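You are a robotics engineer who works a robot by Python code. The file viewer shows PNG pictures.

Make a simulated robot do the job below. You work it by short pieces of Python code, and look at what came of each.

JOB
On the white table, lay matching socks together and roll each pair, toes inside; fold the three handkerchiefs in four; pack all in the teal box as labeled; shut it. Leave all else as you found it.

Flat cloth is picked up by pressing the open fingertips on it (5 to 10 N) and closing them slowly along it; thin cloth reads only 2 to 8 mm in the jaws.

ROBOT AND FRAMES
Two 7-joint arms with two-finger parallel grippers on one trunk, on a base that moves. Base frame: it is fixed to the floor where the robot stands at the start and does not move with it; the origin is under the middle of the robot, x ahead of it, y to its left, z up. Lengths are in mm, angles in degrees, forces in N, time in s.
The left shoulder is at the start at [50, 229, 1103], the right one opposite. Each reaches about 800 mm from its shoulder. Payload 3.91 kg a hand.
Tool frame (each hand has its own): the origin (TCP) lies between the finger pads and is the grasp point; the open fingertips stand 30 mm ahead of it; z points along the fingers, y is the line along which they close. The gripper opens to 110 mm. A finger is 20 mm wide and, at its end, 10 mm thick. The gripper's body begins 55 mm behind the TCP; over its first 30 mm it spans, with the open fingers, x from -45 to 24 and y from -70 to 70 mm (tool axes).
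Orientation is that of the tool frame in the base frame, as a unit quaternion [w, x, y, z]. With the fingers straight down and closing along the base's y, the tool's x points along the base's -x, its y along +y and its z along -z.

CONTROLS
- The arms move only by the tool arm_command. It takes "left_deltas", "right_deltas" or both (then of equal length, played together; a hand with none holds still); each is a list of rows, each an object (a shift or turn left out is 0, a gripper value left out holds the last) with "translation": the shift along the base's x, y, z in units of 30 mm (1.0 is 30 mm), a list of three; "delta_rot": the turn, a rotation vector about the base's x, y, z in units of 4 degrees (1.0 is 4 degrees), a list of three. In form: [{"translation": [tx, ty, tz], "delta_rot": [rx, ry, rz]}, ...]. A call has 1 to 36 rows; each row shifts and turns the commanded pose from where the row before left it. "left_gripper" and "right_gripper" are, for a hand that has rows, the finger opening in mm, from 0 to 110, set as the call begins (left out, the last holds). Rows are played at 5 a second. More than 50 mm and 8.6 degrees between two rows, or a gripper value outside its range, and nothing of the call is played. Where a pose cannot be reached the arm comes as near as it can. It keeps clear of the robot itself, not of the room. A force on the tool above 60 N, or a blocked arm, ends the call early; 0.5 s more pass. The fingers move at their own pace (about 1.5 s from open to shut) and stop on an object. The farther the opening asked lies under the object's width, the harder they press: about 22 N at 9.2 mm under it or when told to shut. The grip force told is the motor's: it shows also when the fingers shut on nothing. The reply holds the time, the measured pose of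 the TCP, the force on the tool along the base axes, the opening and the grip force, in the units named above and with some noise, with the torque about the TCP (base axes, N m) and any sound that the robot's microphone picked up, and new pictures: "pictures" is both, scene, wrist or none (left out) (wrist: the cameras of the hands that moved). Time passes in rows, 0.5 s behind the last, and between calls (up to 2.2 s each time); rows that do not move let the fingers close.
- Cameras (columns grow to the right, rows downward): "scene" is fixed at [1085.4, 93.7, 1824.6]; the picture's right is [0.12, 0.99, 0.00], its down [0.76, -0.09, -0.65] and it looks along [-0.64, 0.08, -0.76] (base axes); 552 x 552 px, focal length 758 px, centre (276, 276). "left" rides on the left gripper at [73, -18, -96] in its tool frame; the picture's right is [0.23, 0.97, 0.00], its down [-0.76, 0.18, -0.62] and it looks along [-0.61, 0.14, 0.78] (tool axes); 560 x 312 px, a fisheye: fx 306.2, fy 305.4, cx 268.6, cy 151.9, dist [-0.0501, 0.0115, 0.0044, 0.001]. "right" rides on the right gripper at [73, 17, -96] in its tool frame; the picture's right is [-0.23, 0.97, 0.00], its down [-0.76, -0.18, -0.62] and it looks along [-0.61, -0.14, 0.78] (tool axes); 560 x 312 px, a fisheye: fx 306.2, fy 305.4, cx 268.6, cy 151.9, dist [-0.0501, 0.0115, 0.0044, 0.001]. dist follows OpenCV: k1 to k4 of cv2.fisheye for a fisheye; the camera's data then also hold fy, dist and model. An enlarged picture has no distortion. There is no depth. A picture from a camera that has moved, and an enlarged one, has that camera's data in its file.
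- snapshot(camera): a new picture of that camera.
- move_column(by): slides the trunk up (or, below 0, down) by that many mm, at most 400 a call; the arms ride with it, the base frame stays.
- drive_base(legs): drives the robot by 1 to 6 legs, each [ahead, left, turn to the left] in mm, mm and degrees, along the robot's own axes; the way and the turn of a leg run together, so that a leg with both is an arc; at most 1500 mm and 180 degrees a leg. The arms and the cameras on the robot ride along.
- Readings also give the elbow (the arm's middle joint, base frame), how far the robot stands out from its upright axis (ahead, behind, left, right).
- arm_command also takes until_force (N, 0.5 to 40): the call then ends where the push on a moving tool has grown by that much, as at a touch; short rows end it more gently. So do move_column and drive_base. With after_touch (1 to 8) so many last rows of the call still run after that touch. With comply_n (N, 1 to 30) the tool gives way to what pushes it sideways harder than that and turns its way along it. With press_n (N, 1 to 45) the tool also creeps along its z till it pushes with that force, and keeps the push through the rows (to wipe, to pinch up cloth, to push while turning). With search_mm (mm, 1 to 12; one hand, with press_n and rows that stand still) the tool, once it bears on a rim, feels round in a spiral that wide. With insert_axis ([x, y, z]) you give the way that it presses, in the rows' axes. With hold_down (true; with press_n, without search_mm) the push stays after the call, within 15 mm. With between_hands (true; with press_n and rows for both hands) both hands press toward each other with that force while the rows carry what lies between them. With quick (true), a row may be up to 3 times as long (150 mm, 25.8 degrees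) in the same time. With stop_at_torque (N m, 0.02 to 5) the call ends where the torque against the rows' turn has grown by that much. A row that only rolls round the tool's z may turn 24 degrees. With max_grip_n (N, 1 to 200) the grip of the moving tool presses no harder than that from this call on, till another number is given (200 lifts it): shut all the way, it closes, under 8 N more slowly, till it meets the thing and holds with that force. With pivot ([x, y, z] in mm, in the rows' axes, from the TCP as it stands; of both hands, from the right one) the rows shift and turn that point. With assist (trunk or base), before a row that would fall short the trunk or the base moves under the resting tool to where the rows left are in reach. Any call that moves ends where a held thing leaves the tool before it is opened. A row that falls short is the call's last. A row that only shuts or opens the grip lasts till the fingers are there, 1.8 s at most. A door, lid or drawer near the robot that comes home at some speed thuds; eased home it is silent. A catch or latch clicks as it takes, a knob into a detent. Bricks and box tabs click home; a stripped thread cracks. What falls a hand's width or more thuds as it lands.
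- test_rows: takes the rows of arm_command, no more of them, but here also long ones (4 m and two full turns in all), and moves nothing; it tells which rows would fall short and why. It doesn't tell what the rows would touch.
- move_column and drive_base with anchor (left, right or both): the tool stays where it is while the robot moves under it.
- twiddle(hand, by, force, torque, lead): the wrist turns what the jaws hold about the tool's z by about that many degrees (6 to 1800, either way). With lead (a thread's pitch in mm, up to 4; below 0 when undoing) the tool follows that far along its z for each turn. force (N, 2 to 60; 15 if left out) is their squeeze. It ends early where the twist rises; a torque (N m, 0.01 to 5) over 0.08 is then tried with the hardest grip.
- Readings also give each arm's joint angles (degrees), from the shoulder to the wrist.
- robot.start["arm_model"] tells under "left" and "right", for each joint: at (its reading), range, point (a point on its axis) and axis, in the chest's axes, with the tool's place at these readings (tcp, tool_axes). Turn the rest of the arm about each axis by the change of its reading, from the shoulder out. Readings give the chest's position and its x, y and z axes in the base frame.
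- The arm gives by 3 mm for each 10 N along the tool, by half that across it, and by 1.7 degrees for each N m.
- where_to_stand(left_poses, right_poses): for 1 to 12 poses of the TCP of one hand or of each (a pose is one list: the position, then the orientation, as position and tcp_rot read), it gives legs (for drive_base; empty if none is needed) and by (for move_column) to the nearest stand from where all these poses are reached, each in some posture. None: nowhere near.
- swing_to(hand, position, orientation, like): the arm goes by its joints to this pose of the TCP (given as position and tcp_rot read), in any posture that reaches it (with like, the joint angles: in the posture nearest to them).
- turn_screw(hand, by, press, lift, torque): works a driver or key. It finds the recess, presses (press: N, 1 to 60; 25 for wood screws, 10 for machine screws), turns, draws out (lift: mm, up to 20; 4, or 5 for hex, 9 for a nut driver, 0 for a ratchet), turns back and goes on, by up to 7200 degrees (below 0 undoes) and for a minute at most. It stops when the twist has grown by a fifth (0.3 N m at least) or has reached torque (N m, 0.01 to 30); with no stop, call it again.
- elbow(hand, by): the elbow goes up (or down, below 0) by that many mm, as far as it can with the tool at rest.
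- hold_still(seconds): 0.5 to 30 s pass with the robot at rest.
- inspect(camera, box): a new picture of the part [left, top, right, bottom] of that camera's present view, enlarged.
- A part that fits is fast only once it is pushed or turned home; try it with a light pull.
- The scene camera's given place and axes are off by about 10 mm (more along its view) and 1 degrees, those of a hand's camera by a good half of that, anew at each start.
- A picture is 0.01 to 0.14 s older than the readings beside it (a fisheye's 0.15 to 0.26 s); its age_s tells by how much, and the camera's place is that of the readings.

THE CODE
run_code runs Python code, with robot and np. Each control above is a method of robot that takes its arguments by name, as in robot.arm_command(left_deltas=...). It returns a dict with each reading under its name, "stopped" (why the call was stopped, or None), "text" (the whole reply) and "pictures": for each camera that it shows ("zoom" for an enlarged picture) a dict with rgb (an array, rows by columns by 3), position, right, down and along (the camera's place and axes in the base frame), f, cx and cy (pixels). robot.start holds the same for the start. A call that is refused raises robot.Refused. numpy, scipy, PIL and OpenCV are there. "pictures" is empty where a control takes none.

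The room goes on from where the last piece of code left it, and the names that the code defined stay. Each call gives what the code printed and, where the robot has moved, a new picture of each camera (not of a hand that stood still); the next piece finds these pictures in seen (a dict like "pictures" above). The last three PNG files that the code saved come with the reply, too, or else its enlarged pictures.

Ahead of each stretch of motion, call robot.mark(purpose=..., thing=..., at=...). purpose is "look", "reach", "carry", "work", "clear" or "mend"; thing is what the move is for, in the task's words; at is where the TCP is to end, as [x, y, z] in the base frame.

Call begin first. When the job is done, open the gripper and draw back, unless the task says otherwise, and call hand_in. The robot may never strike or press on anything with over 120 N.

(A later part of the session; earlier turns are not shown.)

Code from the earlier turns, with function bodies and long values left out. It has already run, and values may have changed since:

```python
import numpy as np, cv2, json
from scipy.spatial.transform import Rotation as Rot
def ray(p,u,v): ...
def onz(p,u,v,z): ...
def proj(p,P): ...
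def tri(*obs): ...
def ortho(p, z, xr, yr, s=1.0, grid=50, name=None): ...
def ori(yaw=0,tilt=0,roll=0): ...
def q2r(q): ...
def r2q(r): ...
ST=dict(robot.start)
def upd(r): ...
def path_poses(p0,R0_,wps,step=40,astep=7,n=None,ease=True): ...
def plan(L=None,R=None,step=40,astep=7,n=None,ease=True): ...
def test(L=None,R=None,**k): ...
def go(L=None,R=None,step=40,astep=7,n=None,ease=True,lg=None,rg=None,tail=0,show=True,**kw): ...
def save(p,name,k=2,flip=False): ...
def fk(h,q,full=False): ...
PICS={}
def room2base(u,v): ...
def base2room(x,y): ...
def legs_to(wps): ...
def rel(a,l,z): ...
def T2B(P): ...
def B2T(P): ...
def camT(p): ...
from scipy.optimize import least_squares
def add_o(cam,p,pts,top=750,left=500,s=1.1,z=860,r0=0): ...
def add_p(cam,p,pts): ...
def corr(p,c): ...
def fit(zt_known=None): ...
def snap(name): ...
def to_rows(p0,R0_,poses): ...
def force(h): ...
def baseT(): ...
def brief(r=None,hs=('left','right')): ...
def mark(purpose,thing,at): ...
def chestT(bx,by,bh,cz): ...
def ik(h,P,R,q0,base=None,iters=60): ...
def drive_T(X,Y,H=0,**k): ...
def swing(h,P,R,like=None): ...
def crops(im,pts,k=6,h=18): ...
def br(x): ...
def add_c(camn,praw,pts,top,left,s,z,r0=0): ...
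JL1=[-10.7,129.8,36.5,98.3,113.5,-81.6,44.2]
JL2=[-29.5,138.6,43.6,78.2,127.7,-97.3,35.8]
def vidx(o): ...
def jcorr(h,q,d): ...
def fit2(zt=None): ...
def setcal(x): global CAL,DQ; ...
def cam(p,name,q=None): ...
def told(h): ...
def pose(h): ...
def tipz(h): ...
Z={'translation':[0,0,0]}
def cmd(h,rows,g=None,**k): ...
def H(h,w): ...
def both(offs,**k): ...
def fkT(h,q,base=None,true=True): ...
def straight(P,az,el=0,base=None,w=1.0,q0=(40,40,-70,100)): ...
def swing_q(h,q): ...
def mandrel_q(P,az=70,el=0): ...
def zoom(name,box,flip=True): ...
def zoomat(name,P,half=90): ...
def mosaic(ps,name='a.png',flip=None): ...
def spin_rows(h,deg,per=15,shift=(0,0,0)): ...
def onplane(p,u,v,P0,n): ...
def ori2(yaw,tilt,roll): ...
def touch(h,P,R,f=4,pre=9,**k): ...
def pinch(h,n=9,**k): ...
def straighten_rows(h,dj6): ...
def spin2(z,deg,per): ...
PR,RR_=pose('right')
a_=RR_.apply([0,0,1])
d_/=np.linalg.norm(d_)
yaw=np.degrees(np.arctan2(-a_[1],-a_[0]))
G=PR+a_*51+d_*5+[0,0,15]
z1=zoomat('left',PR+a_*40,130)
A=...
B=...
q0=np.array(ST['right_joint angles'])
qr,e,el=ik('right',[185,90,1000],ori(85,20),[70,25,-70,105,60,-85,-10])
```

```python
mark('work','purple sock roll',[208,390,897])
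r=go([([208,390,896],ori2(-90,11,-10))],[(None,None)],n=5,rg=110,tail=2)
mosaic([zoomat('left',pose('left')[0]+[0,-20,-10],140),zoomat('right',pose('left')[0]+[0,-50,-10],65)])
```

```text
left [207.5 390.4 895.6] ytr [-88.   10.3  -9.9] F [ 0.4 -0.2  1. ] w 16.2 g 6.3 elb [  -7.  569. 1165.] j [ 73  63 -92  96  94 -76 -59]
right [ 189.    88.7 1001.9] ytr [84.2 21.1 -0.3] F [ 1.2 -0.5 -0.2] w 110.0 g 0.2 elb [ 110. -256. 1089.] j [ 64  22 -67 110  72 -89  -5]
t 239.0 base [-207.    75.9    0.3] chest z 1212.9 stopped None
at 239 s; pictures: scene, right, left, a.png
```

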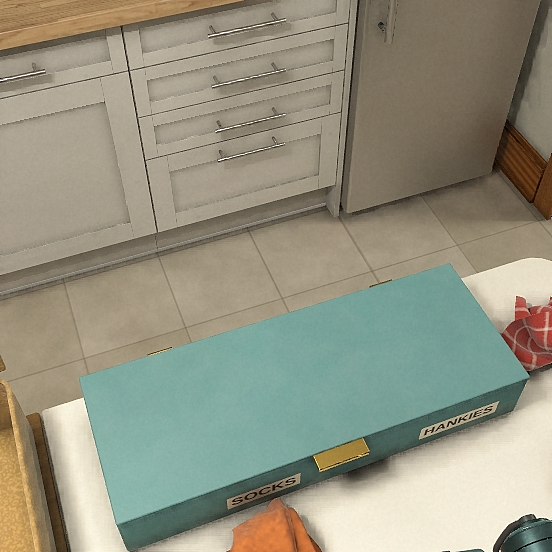

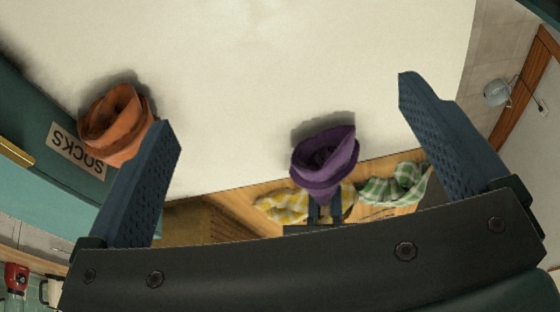

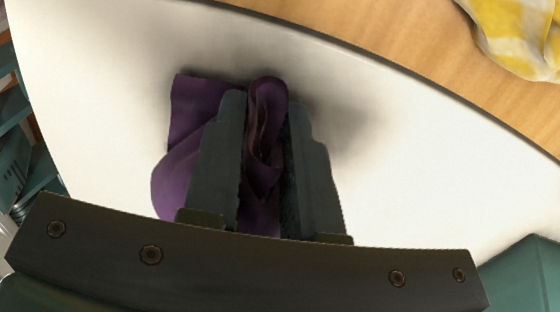

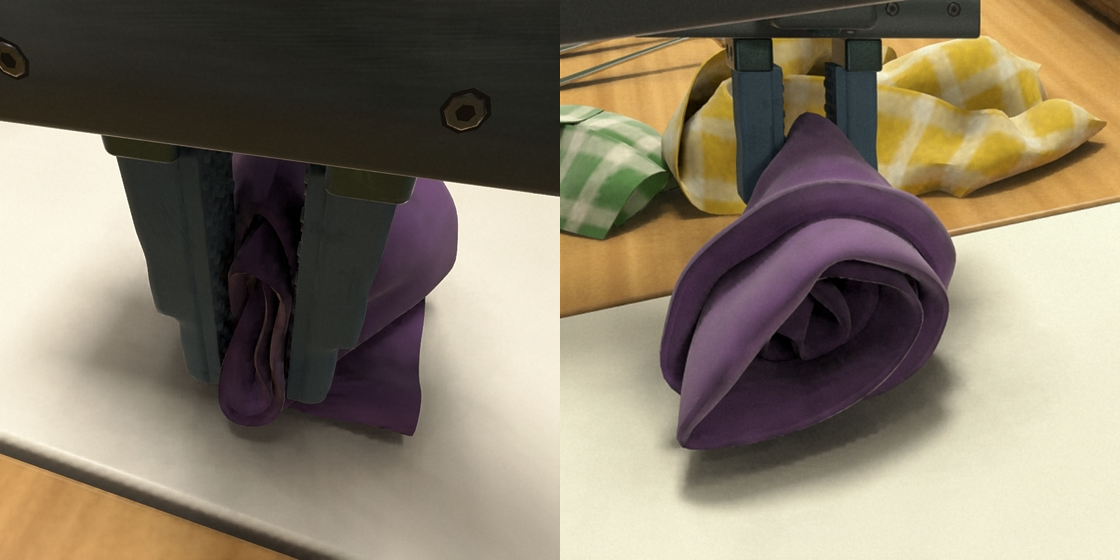

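```python
mark('clear','purple sock roll',[170,330,1040])
r=cmd('left',[Z]*2,g=58)
r=go([([212,412,930],ori2(-90,11,-10)),([205,405,985],ori2(-90,5,0)),([170,330,1040],ori(-70,0))],None,step=22,tail=3,lg=58)
mosaic([zoomat('right',[205,340,885],65),zoomat('right',[400,170,885],65)])
```

```text
left [ 170.8  329.9 1039.1] ytr [-70.1  -0.4  -0.1] F [ 0.2  0.  -0.1] w 58.0 g 0.0 elb [  -2.  571. 1211.] j [ 90  63 -86 122  92 -93 -12]
t 243.2 base [-207.1   75.9    0.3] chest z 1210.3 stopped None
at 243 s; pictures: scene, left, a.png
```

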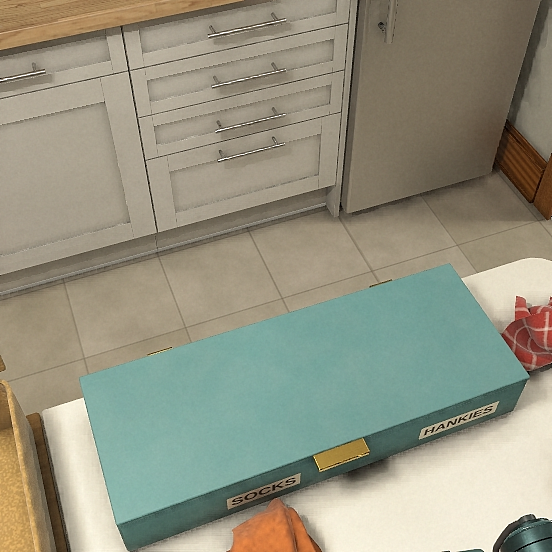

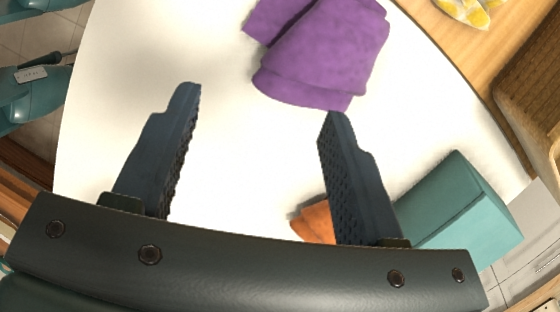

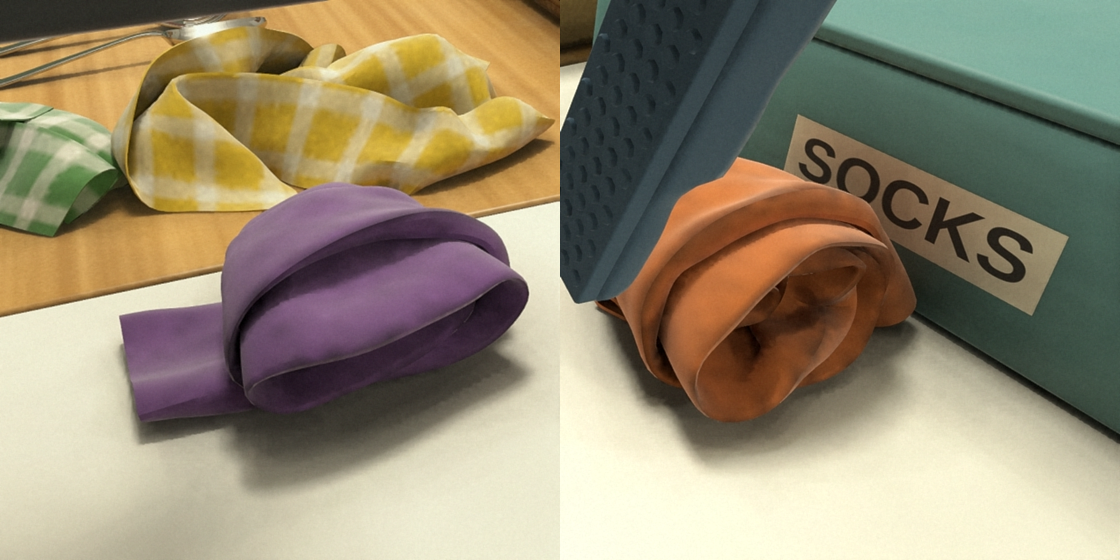

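```python
RR=[([130,-60,1060],ori(20,5)),([100,-215,1050],ori(-40,0))]
test(None,RR)
mark('reach','blue handkerchief',[100,-215,1050])
r=go(None,RR,tail=2)
pr=snap('right'); VR1=pr
zb=zoomat('right',[100,-320,870],135); zy=zoomat('right',[320,-310,870],80)
mosaic([zb,zy]); ortho(pr,865,(-30,470),(-470,-150),2,name='b.png');
```

```text
22 rows: every row is in reach
right [ 100.3 -215.  1049.6] ytr [-39.8  -1.    2. ] F [ 0.3 -0.1  0. ] w 110.0 g 0.0 elb [ -84. -457. 1198.] j [ 75  80 -67 136  95 -96  96]
t 248.1 base [-207.    75.9    0.3] chest z 1210.1 stopped None
at 248 s; pictures: scene, right, a.png, b.png
```

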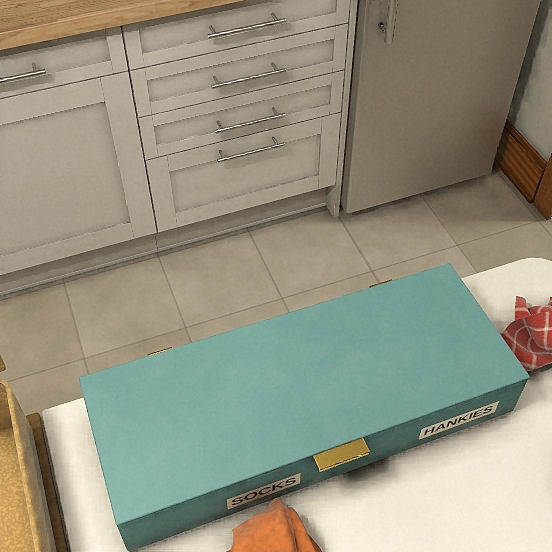

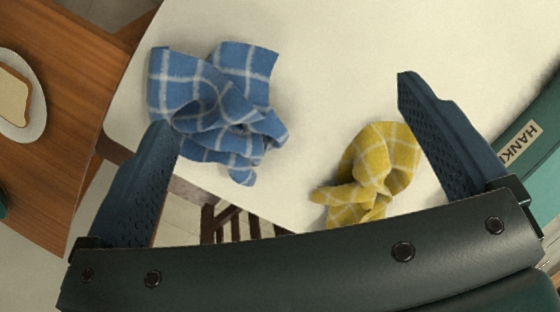

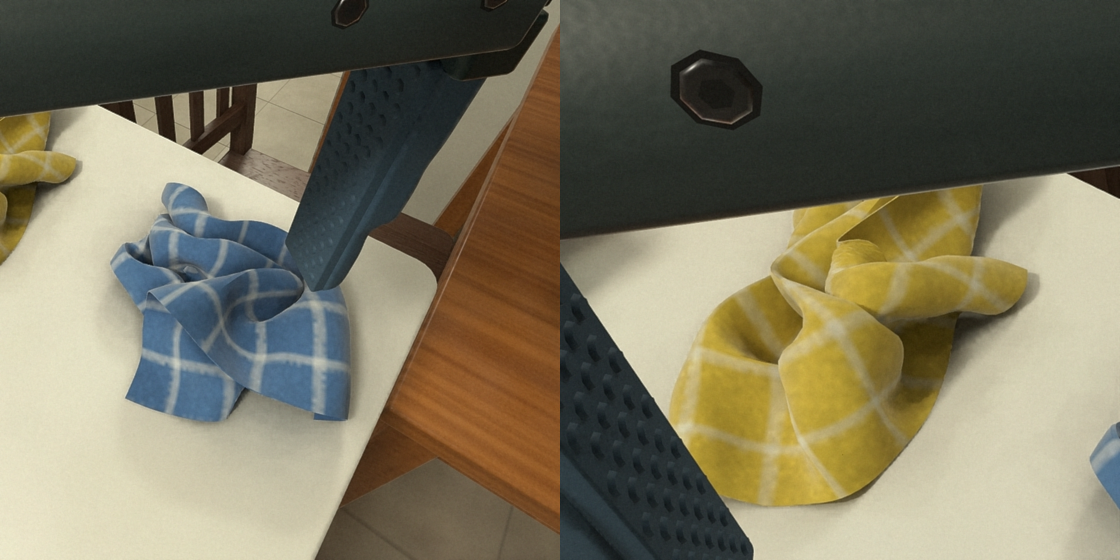

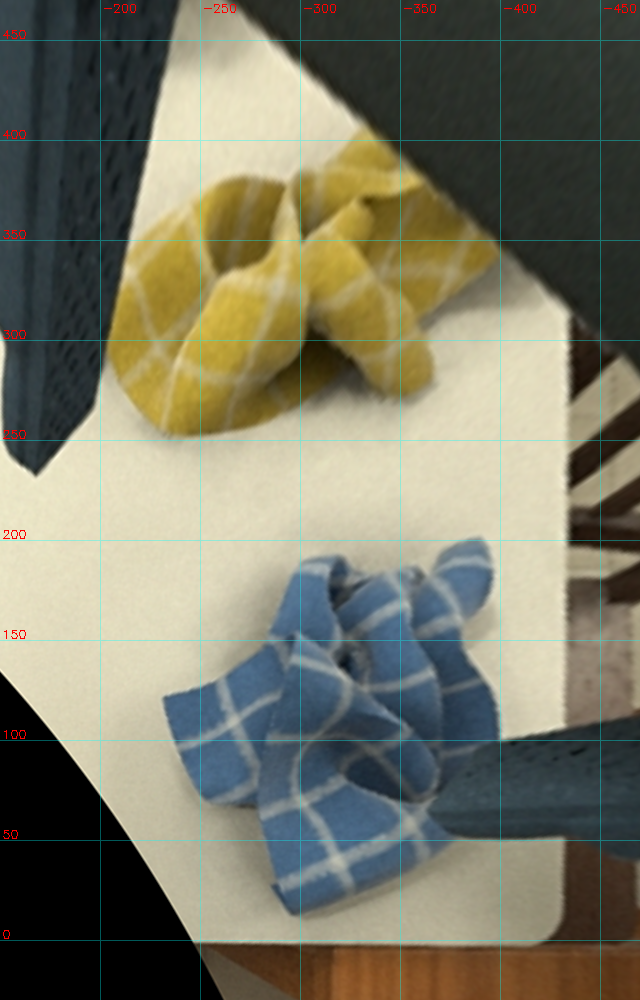

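```python
zb=cam(zoom('right',[135,28,300,193]),'right'); zb2=cam(zoom('right',[200,30,300,130]),'right')
mosaic([zb,zb2]); 
L2c=cam(PICS['look2']['left'],'left',JL2); L1c=cam(PICS['look1']['left'],'left',JL1)
print(proj(L1c,[120,-232,865]),proj(L2c,[120,-232,865]))
save(dict(rgb=L1c['rgb'][35:105,290:375]),'b.png',8)
```

```text
[299.1  59.4] [290.2 172.5]
at 248 s; pictures: a.png, b.png
```

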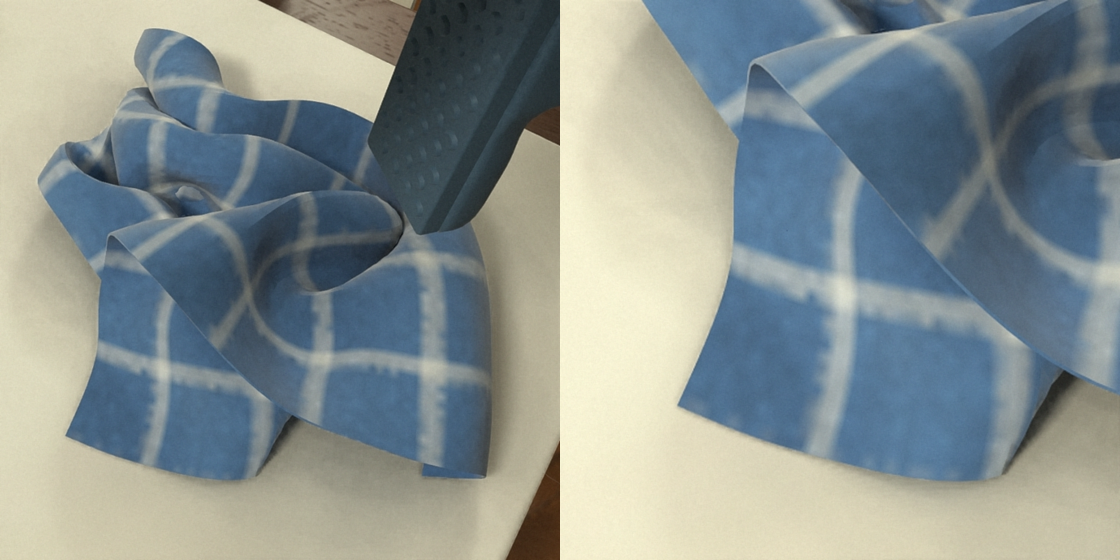

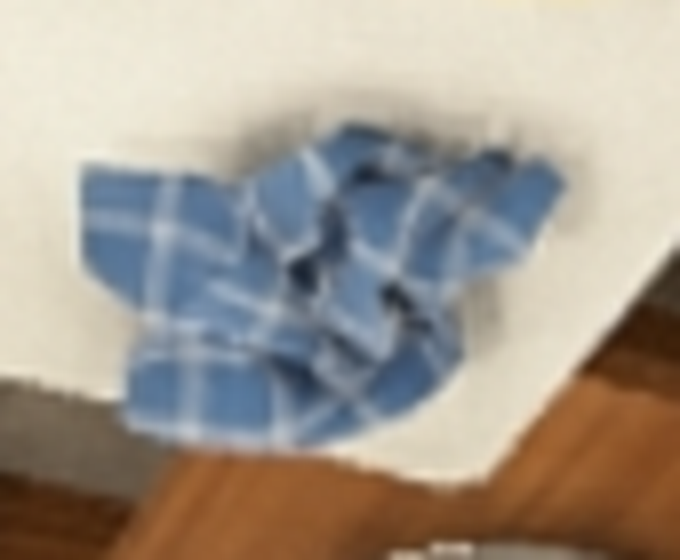

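```python
def unf(u,v,W=560,Hh=560): return W-1-u,Hh-1-v
A_=unf(120,406)
print(tri((zb2,*A_),(L1c,300.3,55.4)))
for z in(857,865): print(z,[onz(zb2,*unf(u-560,v),z).round(1) for u,v in[(680,406),(818,457),(1003,475),(730,265)]])
print(tri((zb2,*unf(1003-560,475)),(L1c,290+82/8,35+268/8)))
```

```text
(array([ 124.9, -233.5,  853.7]), [0.2, 0.2])
857 [array([ 124.1, -232.9,  857. ]), array([  97.8, -240.5,  857. ]), array([  68.7, -258. ,  857. ]), array([ 133.5, -261.1,  857. ])]
865 [array([ 122.1, -230.9,  865. ]), array([  96.5, -238.4,  865. ]), array([  68.2, -255.3,  865. ]), array([ 131.2, -258.3,  865. ])]
(array([  68.9, -254.9,  853.3]), [4.1, 4.1])
at 248 s; pictures: none, as the robot has not moved
```

```python
A=np.array([124,-233,0.]); e1=np.array([-0.96,-0.28,0]); e2=np.array([0.30,-0.954,0])
P=A+10*e1+12*e2+[0,0,886]; Rg=ori(-72.5,0)
mark('reach','blue handkerchief',P)
r=go(None,[(P+[0,8,70],Rg),(P+[0,0,14],Rg)],rg=32,tail=2)
z1=zoomat('right',P-[0,0,30],100)
im=z1['rgb'].copy(); Pn,Rn=pose('right')
for sy in(-1,1):
    c=np.array([proj(z1,np.r_[(Pn+Rn.apply([x,sy*y,30]))[:2],856]) for x,y in((-10,16),(10,16),(10,26),(-10,26))]); cv2.polylines(im,[c.astype(np.int32)],True,(0,255,0),1)
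mosaic([dict(rgb=im)])
```

```text
right [ 118.7 -248.7  898.2] ytr [-72.7  -0.4  -0.4] F [ 0.3 -0.1  0.3] w 32.8 g 0.1 elb [ -83. -454. 1171.] j [ 58  78 -82 125  72 -76 121]
t 250.2 base [-207.1   75.9    0.3] chest z 1213.1 stopped None
at 250 s; pictures: scene, right, a.png
```

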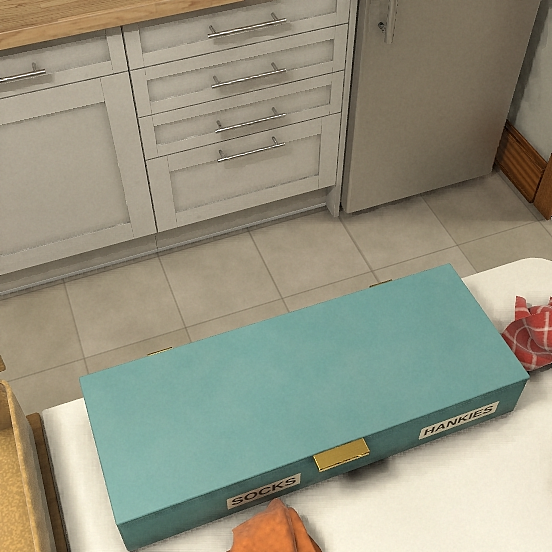

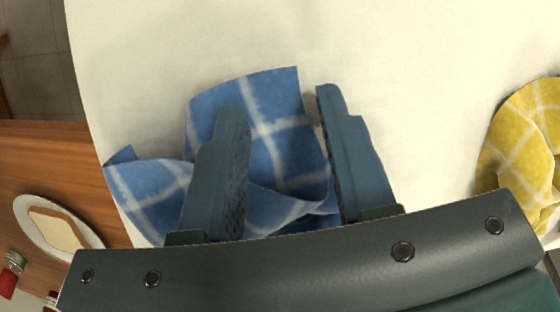

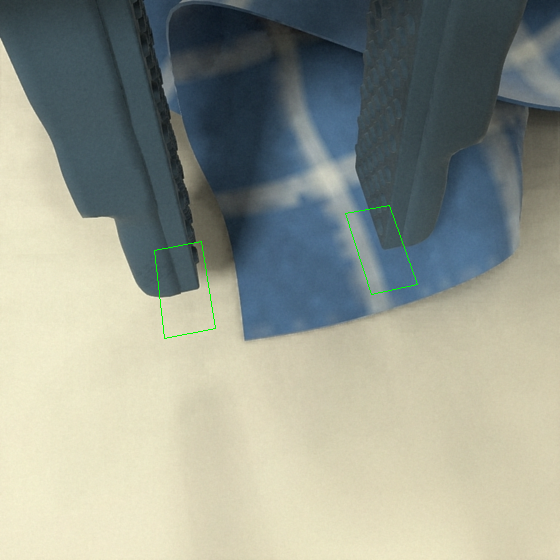

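```python
mark('work','blue handkerchief',P)
r=go(None,[(P+[0,0,-10],Rg)],step=5,ease=False,until_force=4,show=False); print(tipz('right'))
r=pinch('right',7)
mosaic([zoomat('right',P-[0,0,20],100)])
```

```text
853.1485205587175
right [ 118.2 -247.4  883. ] ytr [-72.1   0.2  -0.2] F [-0.4 -0.4  4.8] w 0.0 g 16.7 elb [ -80. -453. 1164.] j [ 56  77 -82 124  69 -75 122]
t 254.2 base [-207.1   75.9    0.3] chest z 1213.1 stopped None
at 254 s; pictures: scene, right, a.png
```

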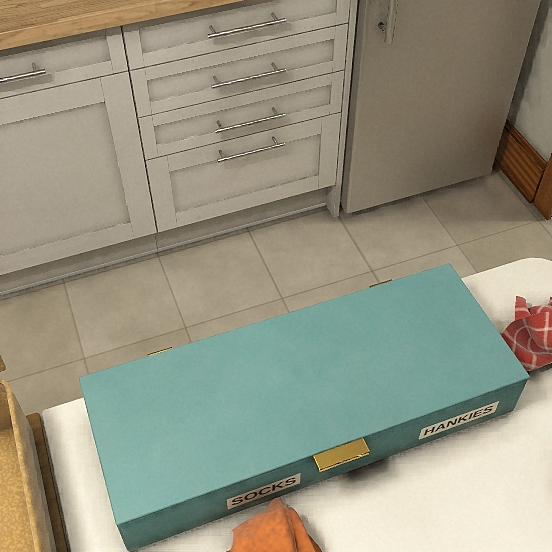

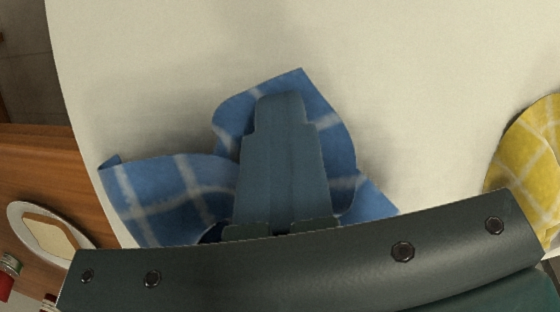

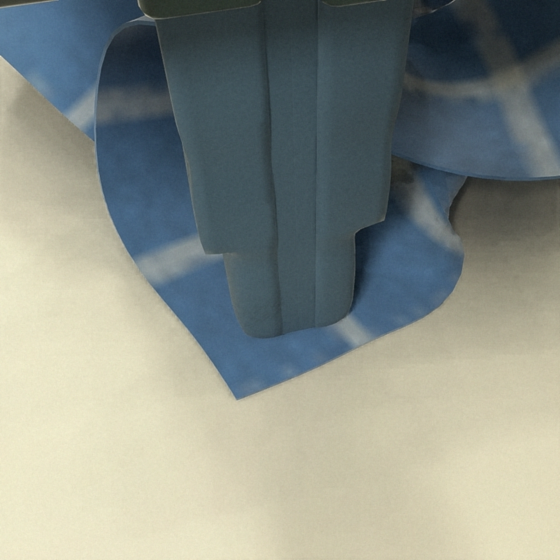

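```python
z1=zoomat('right',P-[0,0,20],120); ortho(z1,855,(60,180),(-310,-190),5,grid=10,name='a.png');
```

```text
at 254 s; pictures: a.png
```

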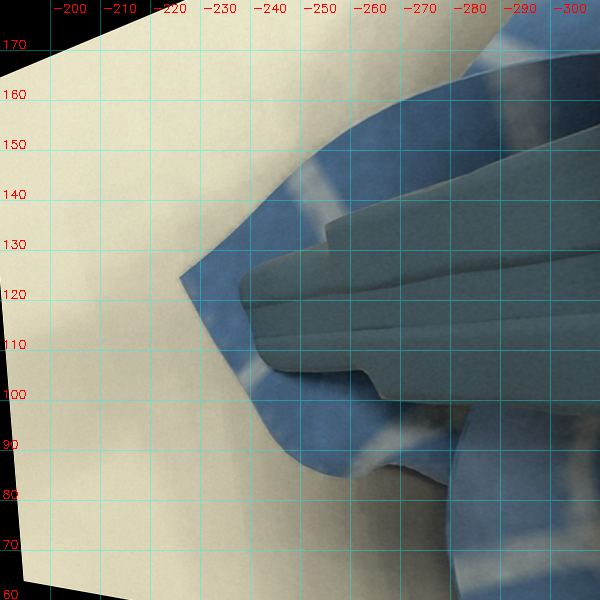

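```python
mark('mend','blue handkerchief',[118,-249,883])
Rg=ori(-82,0)
r=go(None,[([118,-249,889],Rg)],n=2,ease=False,show=False)
r=cmd('right',[Z],g=28)
r=go(None,[([118,-249,876],Rg)],step=5,ease=False,until_force=4,show=False); print(tipz('right'))
r=pinch('right',8)
mosaic([zoomat('right',P-[0,0,20],100)])
```

```text
853.4689994133307
right [ 117.6 -249.1  883. ] ytr [-82.3   0.1   0.2] F [-1.2  0.1  7.6] w 0.0 g 1.2 elb [ -83. -453. 1165.] j [ 55  77 -81 124  69 -74 132]
t 263.3 base [-207.1   75.9    0.3] chest z 1213.2 stopped None
at 263 s; pictures: scene, right, a.png
```

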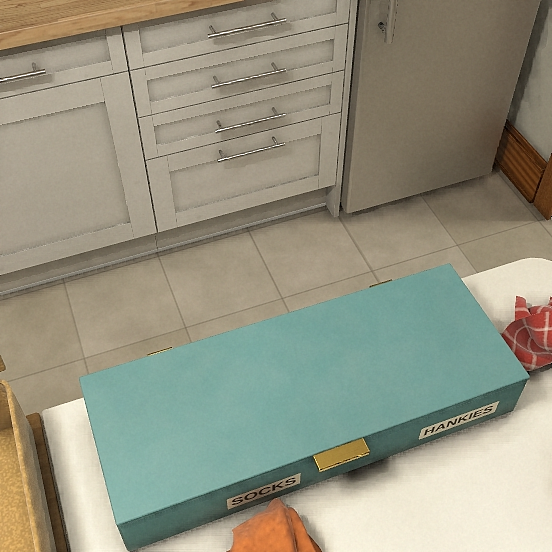

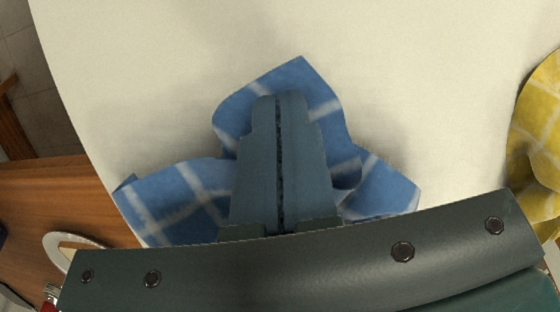

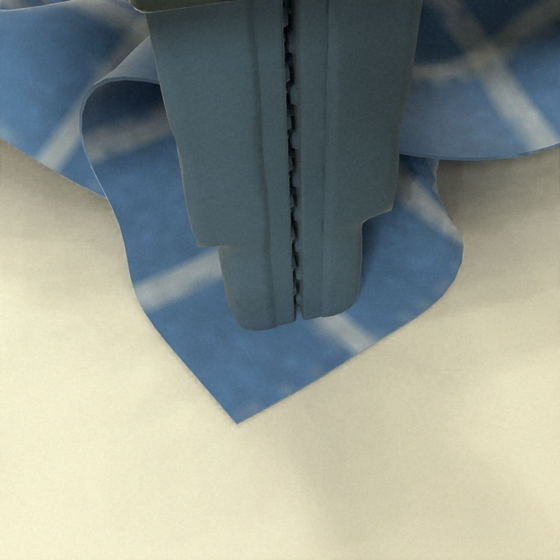

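```python
mark('mend','blue handkerchief',[130,-110,883])
P0,R0_=pose('right')
r=go(None,[([132,-110,P0[2]],R0_)],step=25,press_n=4,tail=1)
z1=zoomat('right',pose('right')[0]+[0,-30,-30],156); mosaic([z1])
```

```text
right [ 132.2 -108.3  883. ] ytr [-82.1  -0.1  -0. ] F [-0.5 -1.4  6.1] w 0.0 g 0.6 elb [  18. -385. 1098.] j [ 56  51 -80 124  63 -88 153]
t 265.5 base [-207.1   75.9    0.3] chest z 1213.2 stopped None
at 266 s; pictures: scene, right, a.png
```

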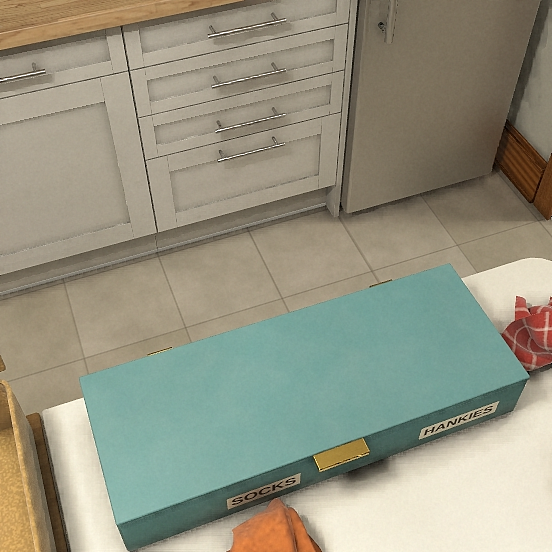

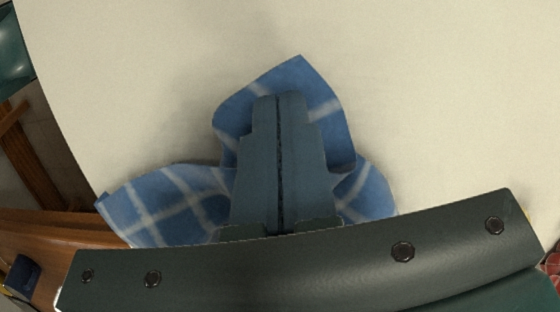

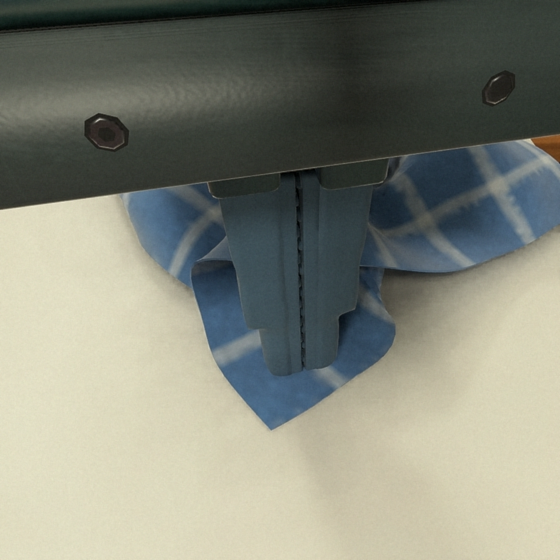

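```python
mark('mend','blue handkerchief',[134,-119,883])
r=go(None,[([132,-108,893],Rg)],n=2,ease=False,show=False)
r=go(None,[([134,-118,893],Rg)],n=3,rg=46,tail=2)
def foot(z1,h,zc=855,name='a.png'):
    im=z1['rgb'].copy(); Pn,Rn=pose(h); w=ST[h+'_width']/2
    for sy in(-1,1):
        c=np.array([proj(z1,np.r_[(Pn+Rn.apply([x,sy*y,30]))[:2],zc]) for x,y in((-10,w),(10,w),(10,w+10),(-10,w+10))]); cv2.polylines(im,[c.astype(np.int32)],True,(0,255,0),1)
    return dict(rgb=im)
mosaic([foot(zoomat('right',pose('right')[0]-[0,10,30],120),'right')])
```

```text
right [ 134.1 -118.5  892.9] ytr [-82.1  -0.3   0. ] F [-0.  -0.1  0. ] w 46.2 g 0.0 elb [  12. -393. 1105.] j [ 56  54 -79 125  65 -88 151]
t 267.4 base [-207.1   75.9    0.3] chest z 1213.1 stopped None
at 267 s; pictures: scene, right, a.png
```

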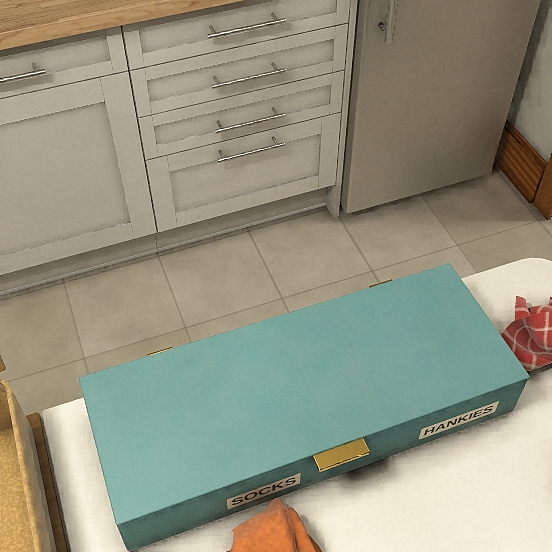

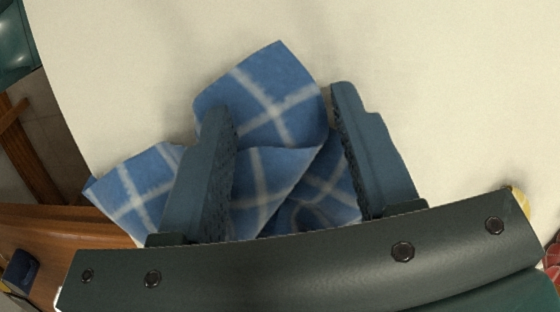

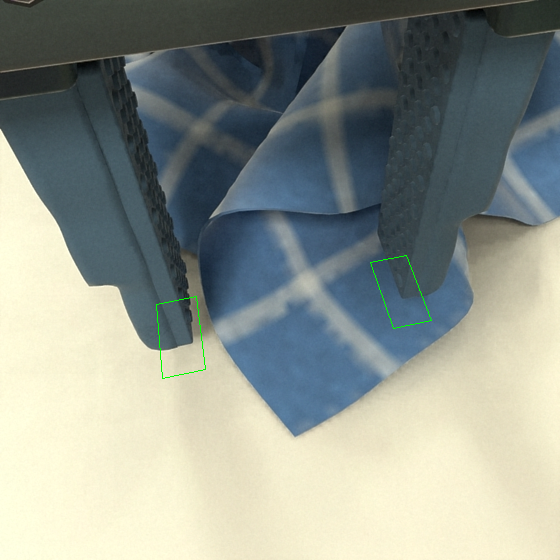

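```python
r=go(None,[([133,-116,876],Rg)],step=5,ease=False,until_force=4,show=False); print(tipz('right'))
r=pinch('right',7)
mosaic([zoomat('right',pose('right')[0]-[0,0,20],100)])
```

```text
853.3636796592812
right [ 133.3 -116.2  883. ] ytr [-82.    0.4  -0.2] F [-1.4  0.   7.5] w 2.3 g 20.7 elb [  13. -388. 1099.] j [ 55  52 -80 124  63 -88 152]
t 271.2 base [-207.    75.9    0.3] chest z 1213.3 stopped None
at 271 s; pictures: scene, right, a.png
```

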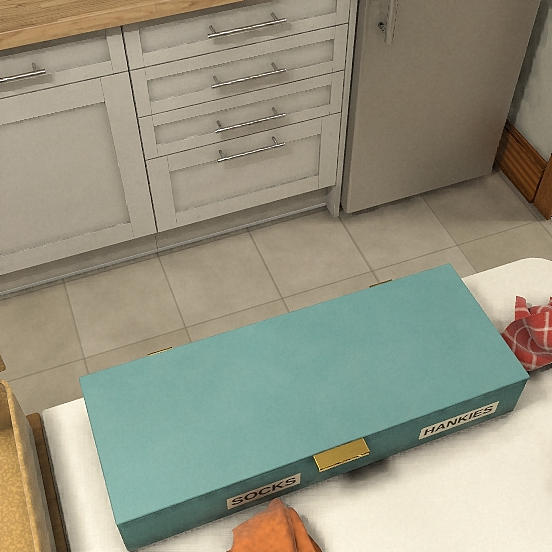

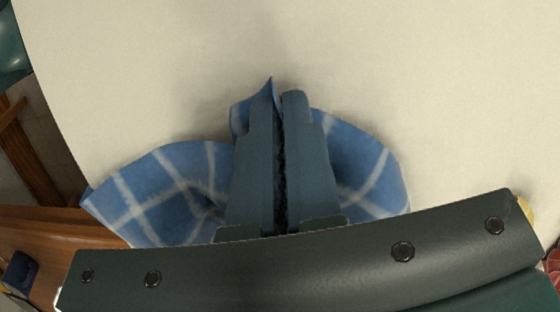

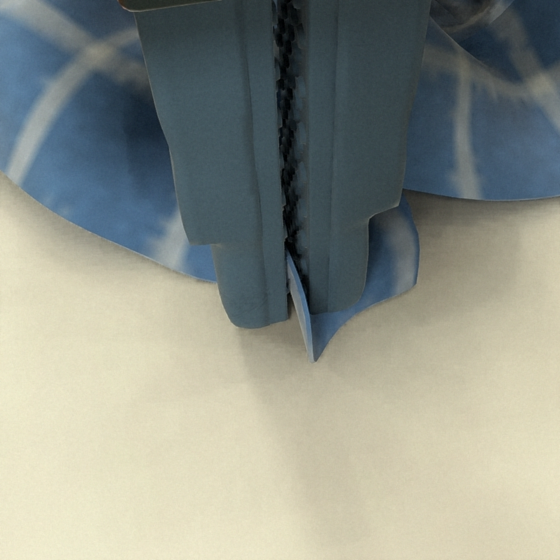

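```python
RR=[([135,-105,960],ori(-85,-10)),([150,-40,1100],ori(-100,-35)),([170,20,1230],ori(-115,-60))]
LL=[([200,320,1110],ori(-100,50))]
test(LL,RR);
```

```text
13 rows: every row is in reach
at 271 s; pictures: scene
```

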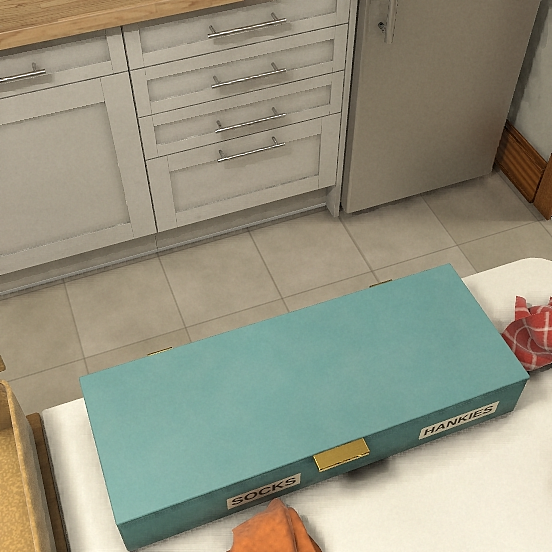

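```python
mark('work','blue handkerchief',[170,20,1230])
r=go(LL,RR,step=35,lg=110,rg=0,tail=5)
save(snap('left')['raw'],'a.png',2,True)
```

```text
left [ 200.6  320.3 1110.1] ytr [-99.9  50.3   0.2] F [ 0.3 -0.6 -0.4] w 110.0 g 0.0 elb [ -43.  591. 1200.] j [ 81  72 -75 102 136 -79 -73]
right [ 168.9   18.9 1234.1] ytr [-112.8  -61.     1.9] F [ 2.5 -0.9 -1.7] w 2.3 g 19.9 elb [ -48. -386. 1390.] j [ 152   51 -134  133  129  -16  173]
t 275.4 base [-207.1   75.9    0.3] chest z 1213.5 stopped None
at 276 s; pictures: scene, right, left, a.png
```

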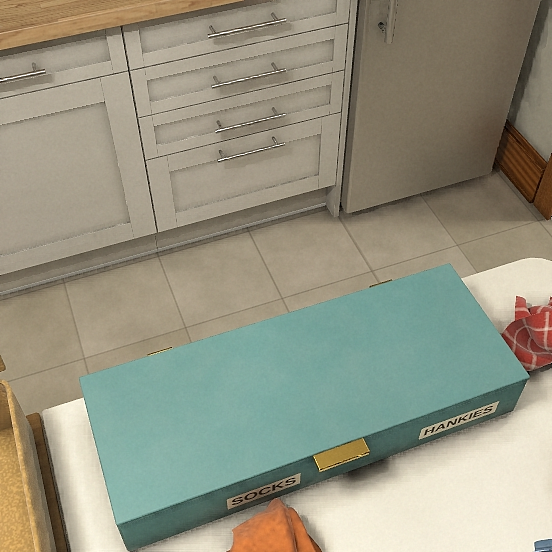

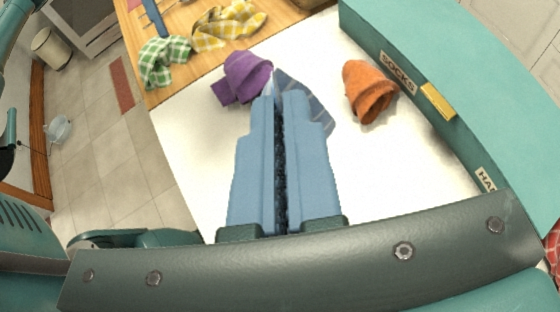

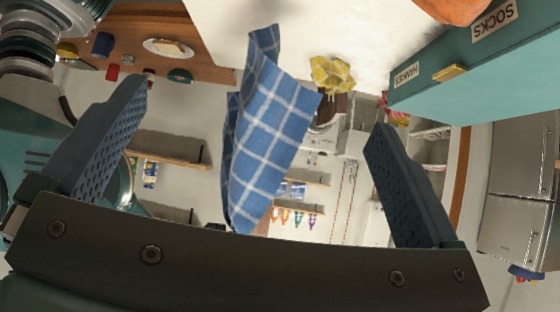

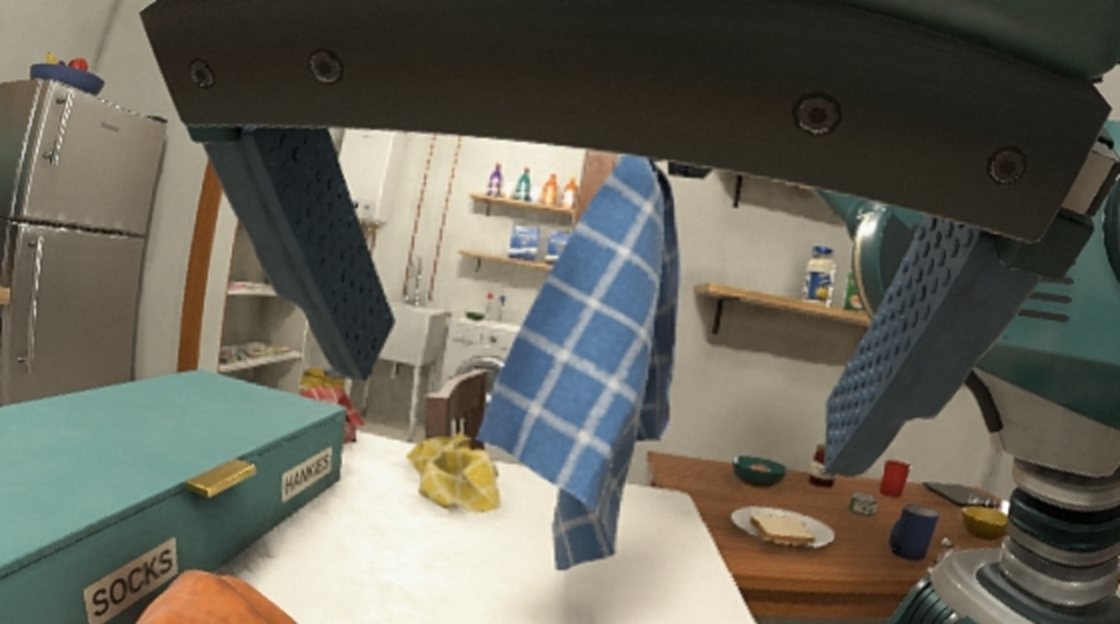

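```python
zl=cam(zoom('left',[160,15,390,245]),'left'); zr=cam(zoom('right',[250,55,360,165]),'right')
mosaic([zl,zr],flip=[1,0])
o,dv=ray(snap('left'),320.5,93); pr=snap('right')
for t in range(220,460,40): print(t,(o+dv*t).round(),proj(zr,o+dv*t).round())
```

```text
220 [ 231.  230. 1061.] [ 37. -36.]
260 [ 235.  191. 1051.] [136.  77.]
300 [ 240.  153. 1041.] [239. 195.]
340 [ 244.  114. 1031.] [346. 317.]
380 [ 249.   76. 1021.] [457. 443.]
420 [ 253.   37. 1011.] [572. 575.]
at 278 s; pictures: a.png
```

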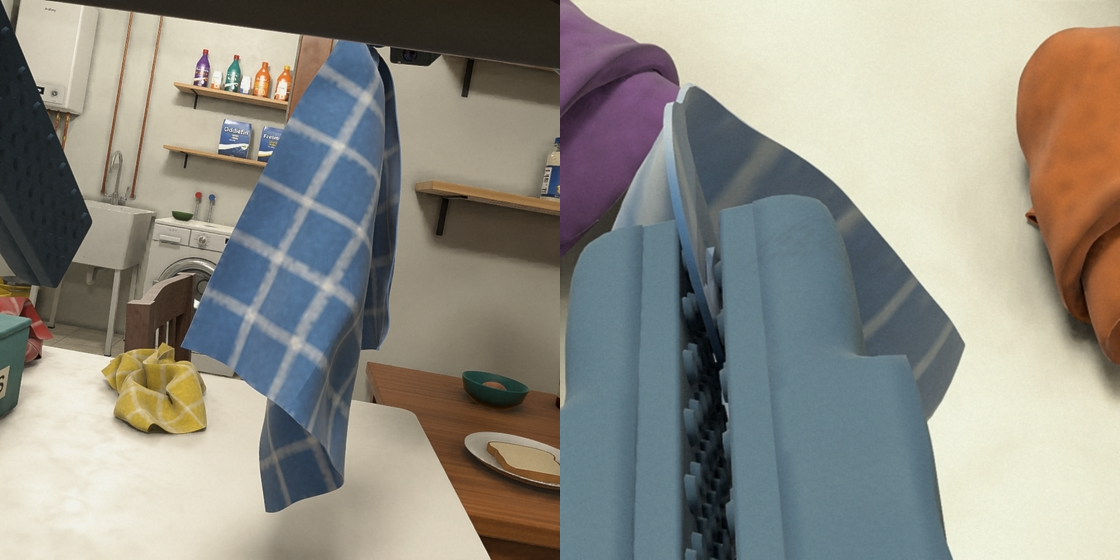

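```python
B,e=tri((zl,*unf(183,347)),(zr,405,346)); print(B,e)
def plane_fit(p,pts,B):
    uv=np.array([unf(*v) for v in pts.values()]); ij=np.array(list(pts.keys()),float)
    best=[]
    for ry in(-40,40):
      for rx in (-30,30):
        R00=Rot.from_matrix(np.array([p['right'],p['down'],p['along']]).T)
        def model(x):
            R=Rot.from_rotvec(x[:3]); c=x[3]; o1,o2=x[4],x[5]
            a=np.where(ij[:,0]>0,ij[:,0]*c+o1,0); b=np.where(ij[:,1]>0,ij[:,1]*c+o2,0)
            return R,B+R.apply(np.c_[a,b,0*a])
        for flip in(0,180):
          for rz in(0,90,180,270):
            x0=np.r_[(R00*Rot.from_euler('xyz',[rx+flip,ry,rz],degrees=True)).as_rotvec(),32,0,0]
            o=least_squares(lambda x:np.r_[(proj(p,model(x)[1])-uv).ravel(),x[4:]*0.5],x0); R=model(o.x)[0]
            if o.x[3]>0: best.append((round(o.cost,1),tuple(R.apply([1,0,0]).round(2)),tuple(R.apply([0,1,0]).round(2)),tuple(R.apply([0,0,1]).round(2)),round(o.x[3],1)))
    for b in sorted(set(best))[:3]: print([np.array(v).tolist() for v in b])
plane_fit(zl,{(0,1):(205,290),(0,2):(232,235),(0,3):(258,183),(1,0):(230,365),(1,1):(252,313),(1,2):(278,262),(1,3):(307,203),(2,1):(298,342),(2,2):(328,285)},B)
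P,R=pose('right'); print(P+R.apply([0,0,25]), np.linalg.norm(P+R.apply([0,0,25])-B))
```

```text
[ 249.   100.3 1028.1] [2.5, 2.5]
[40.7, [-0.88, -0.35, -0.32], [-0.27, -0.19, 0.95], [-0.39, 0.92, 0.07], 34.1]
[68.6, [-0.87, 0.45, -0.2], [-0.27, -0.1, 0.96], [0.41, 0.89, 0.21], 31.6]
[5978.8, [0.46, 0.85, 0.26], [-0.33, -0.11, 0.94], [0.83, -0.51, 0.23], 27.8]
[ 178.2   38.7 1222. ] 215.3966894945385
at 278 s; pictures: none, as the robot has not moved
```

```python
P,R=pose('right'); tipA=P+R.apply([0,0,25]); Rz=Rot.from_euler('z',45,degrees=True)
tipA2=np.array([190,20,1240.]); R2=Rz*R; P2=tipA2-R2.apply([0,0,25])
B2=tipA2+Rz.apply(B-tipA); u1=Rz.apply([-0.3,-0.24,0.92]); u2=Rz.apply([-0.88,-0.35,-0.32]); print(B2,u1,u2)
RL=ori(-112,82); zt=RL.apply([0,0,1]); PLg=B2+14*u1-8*zt
LL=[(PLg-zt*75,RL)]; RR=[(P2,R2)]
r=test(LL+[(PLg,RL)],RR+[(P2,R2)])
if 'every' in r['text']:
    mark('reach','blue handkerchief',PLg)
    r=go(LL,RR,step=30,astep=5,lg=60,tail=6)
    zl=zoomat('left',B2,110); zr=zoomat('right',B2,55); mosaic([zl,zr],flip=[1,0]); print(unf(*proj(zl,B2)),proj(zr,B2))
```

```text
[ 196.5  113.6 1046.1] [-0.  -0.4  0.9] [-0.4 -0.9 -0.3]
9 rows: every row is in reach
left [ 228.   185.1 1070.3] ytr [-113.3   82.1    1.5] F [-0.  -0.6  0.3] w 62.2 g 0.1 elb [  41.  510. 1097.] j [ 58  45 -63  86 149 -78 -87]
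right [ 198.8   -0.4 1249.3] ytr [-68.3 -60.1   2.5] F [ 1.8 -0.7 -2. ] w 2.1 g 20.4 elb [  61. -372. 1262.] j [102  48 -83  99 151 -72 120]
t 281.8 base [-207.1   75.9    0.3] chest z 1213.0 stopped None
(np.float64(275.9058979686316), np.float64(399.8944577785627)) [261.4 296.3]
at 282 s; pictures: scene, right, left, a.png
```

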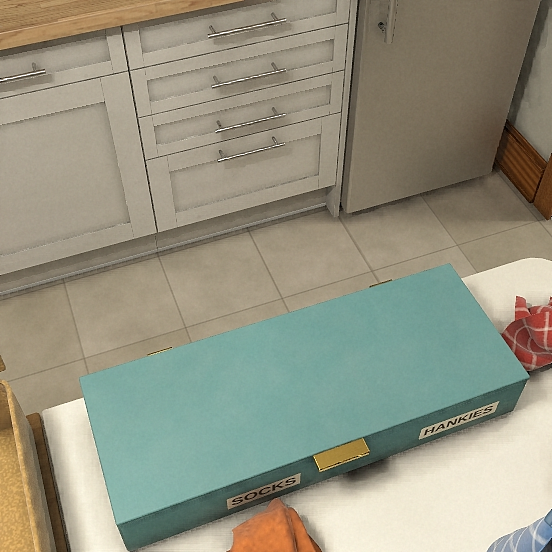

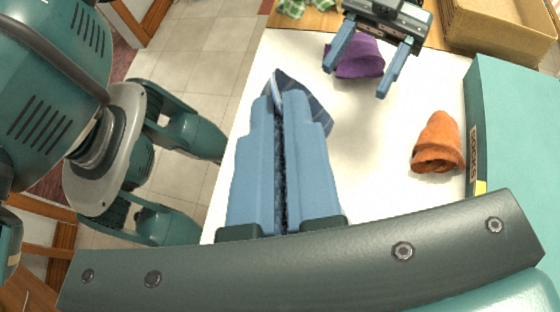

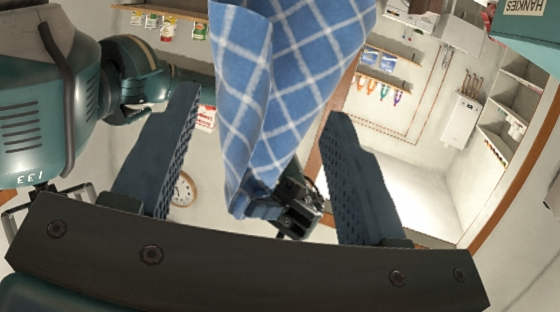

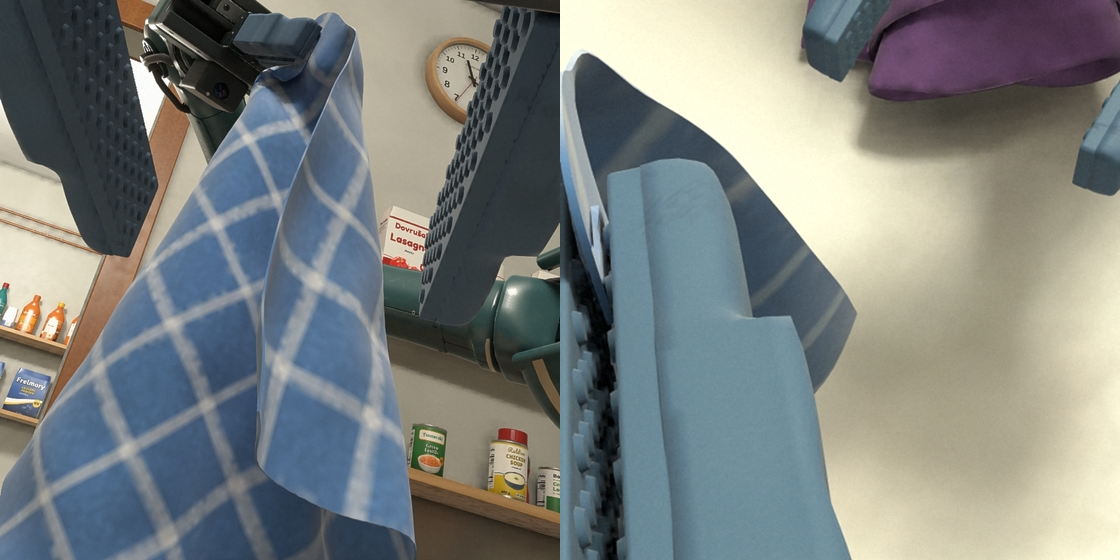

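```python
B,e=tri((zl,*unf(257,460)),(zr,297,313)); print(B,e)
z2=zoomat('left',B+[0,0,15],60); mosaic([z2]); print(unf(*proj(z2,B)))
PL,RL=pose('left'); print(RL.inv().apply(B-PL))
```

```text
[ 202.3  119.4 1029.5] [2.4, 2.4]
(np.float64(251.33269678153584), np.float64(417.57079679832395))
[30.7  0.6 75.5]
at 282 s; pictures: a.png
```

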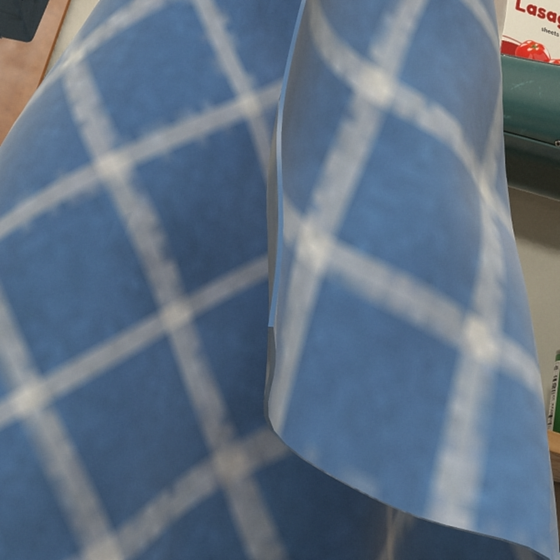

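```python
B,e=tri((z2,*unf(272,326)),(zr,297,313)); print(B,e, RL.inv().apply(B-PL))
RLg=ori(-113,84); zt=RLg.apply([0,0,1]); up=-RLg.apply([1,0,0])
PLg=B+13*up-6*zt; print(PLg)
mark('reach','blue handkerchief',PLg)
r=go([(PLg,RLg)],None,step=22,lg=44,tail=2)
mosaic([zoomat('left',B,110),zoomat('right',B,60)],flip=[1,0])
```

```text
[ 203.   113.5 1041.7] [2.4, 2.4] [17.9  3.5 79. ]
[ 204.8  117.7 1055.3]
left [ 205.5  117.3 1054.7] ytr [-116.7   83.7    3.8] F [ 0.2 -0.9  0.4] w 44.1 g 0.0 elb [  48.  479. 1063.] j [ 52  38 -59  90 142 -71 -84]
t 283.9 base [-207.1   75.9    0.3] chest z 1213.2 stopped None
at 284 s; pictures: scene, left, a.png
```

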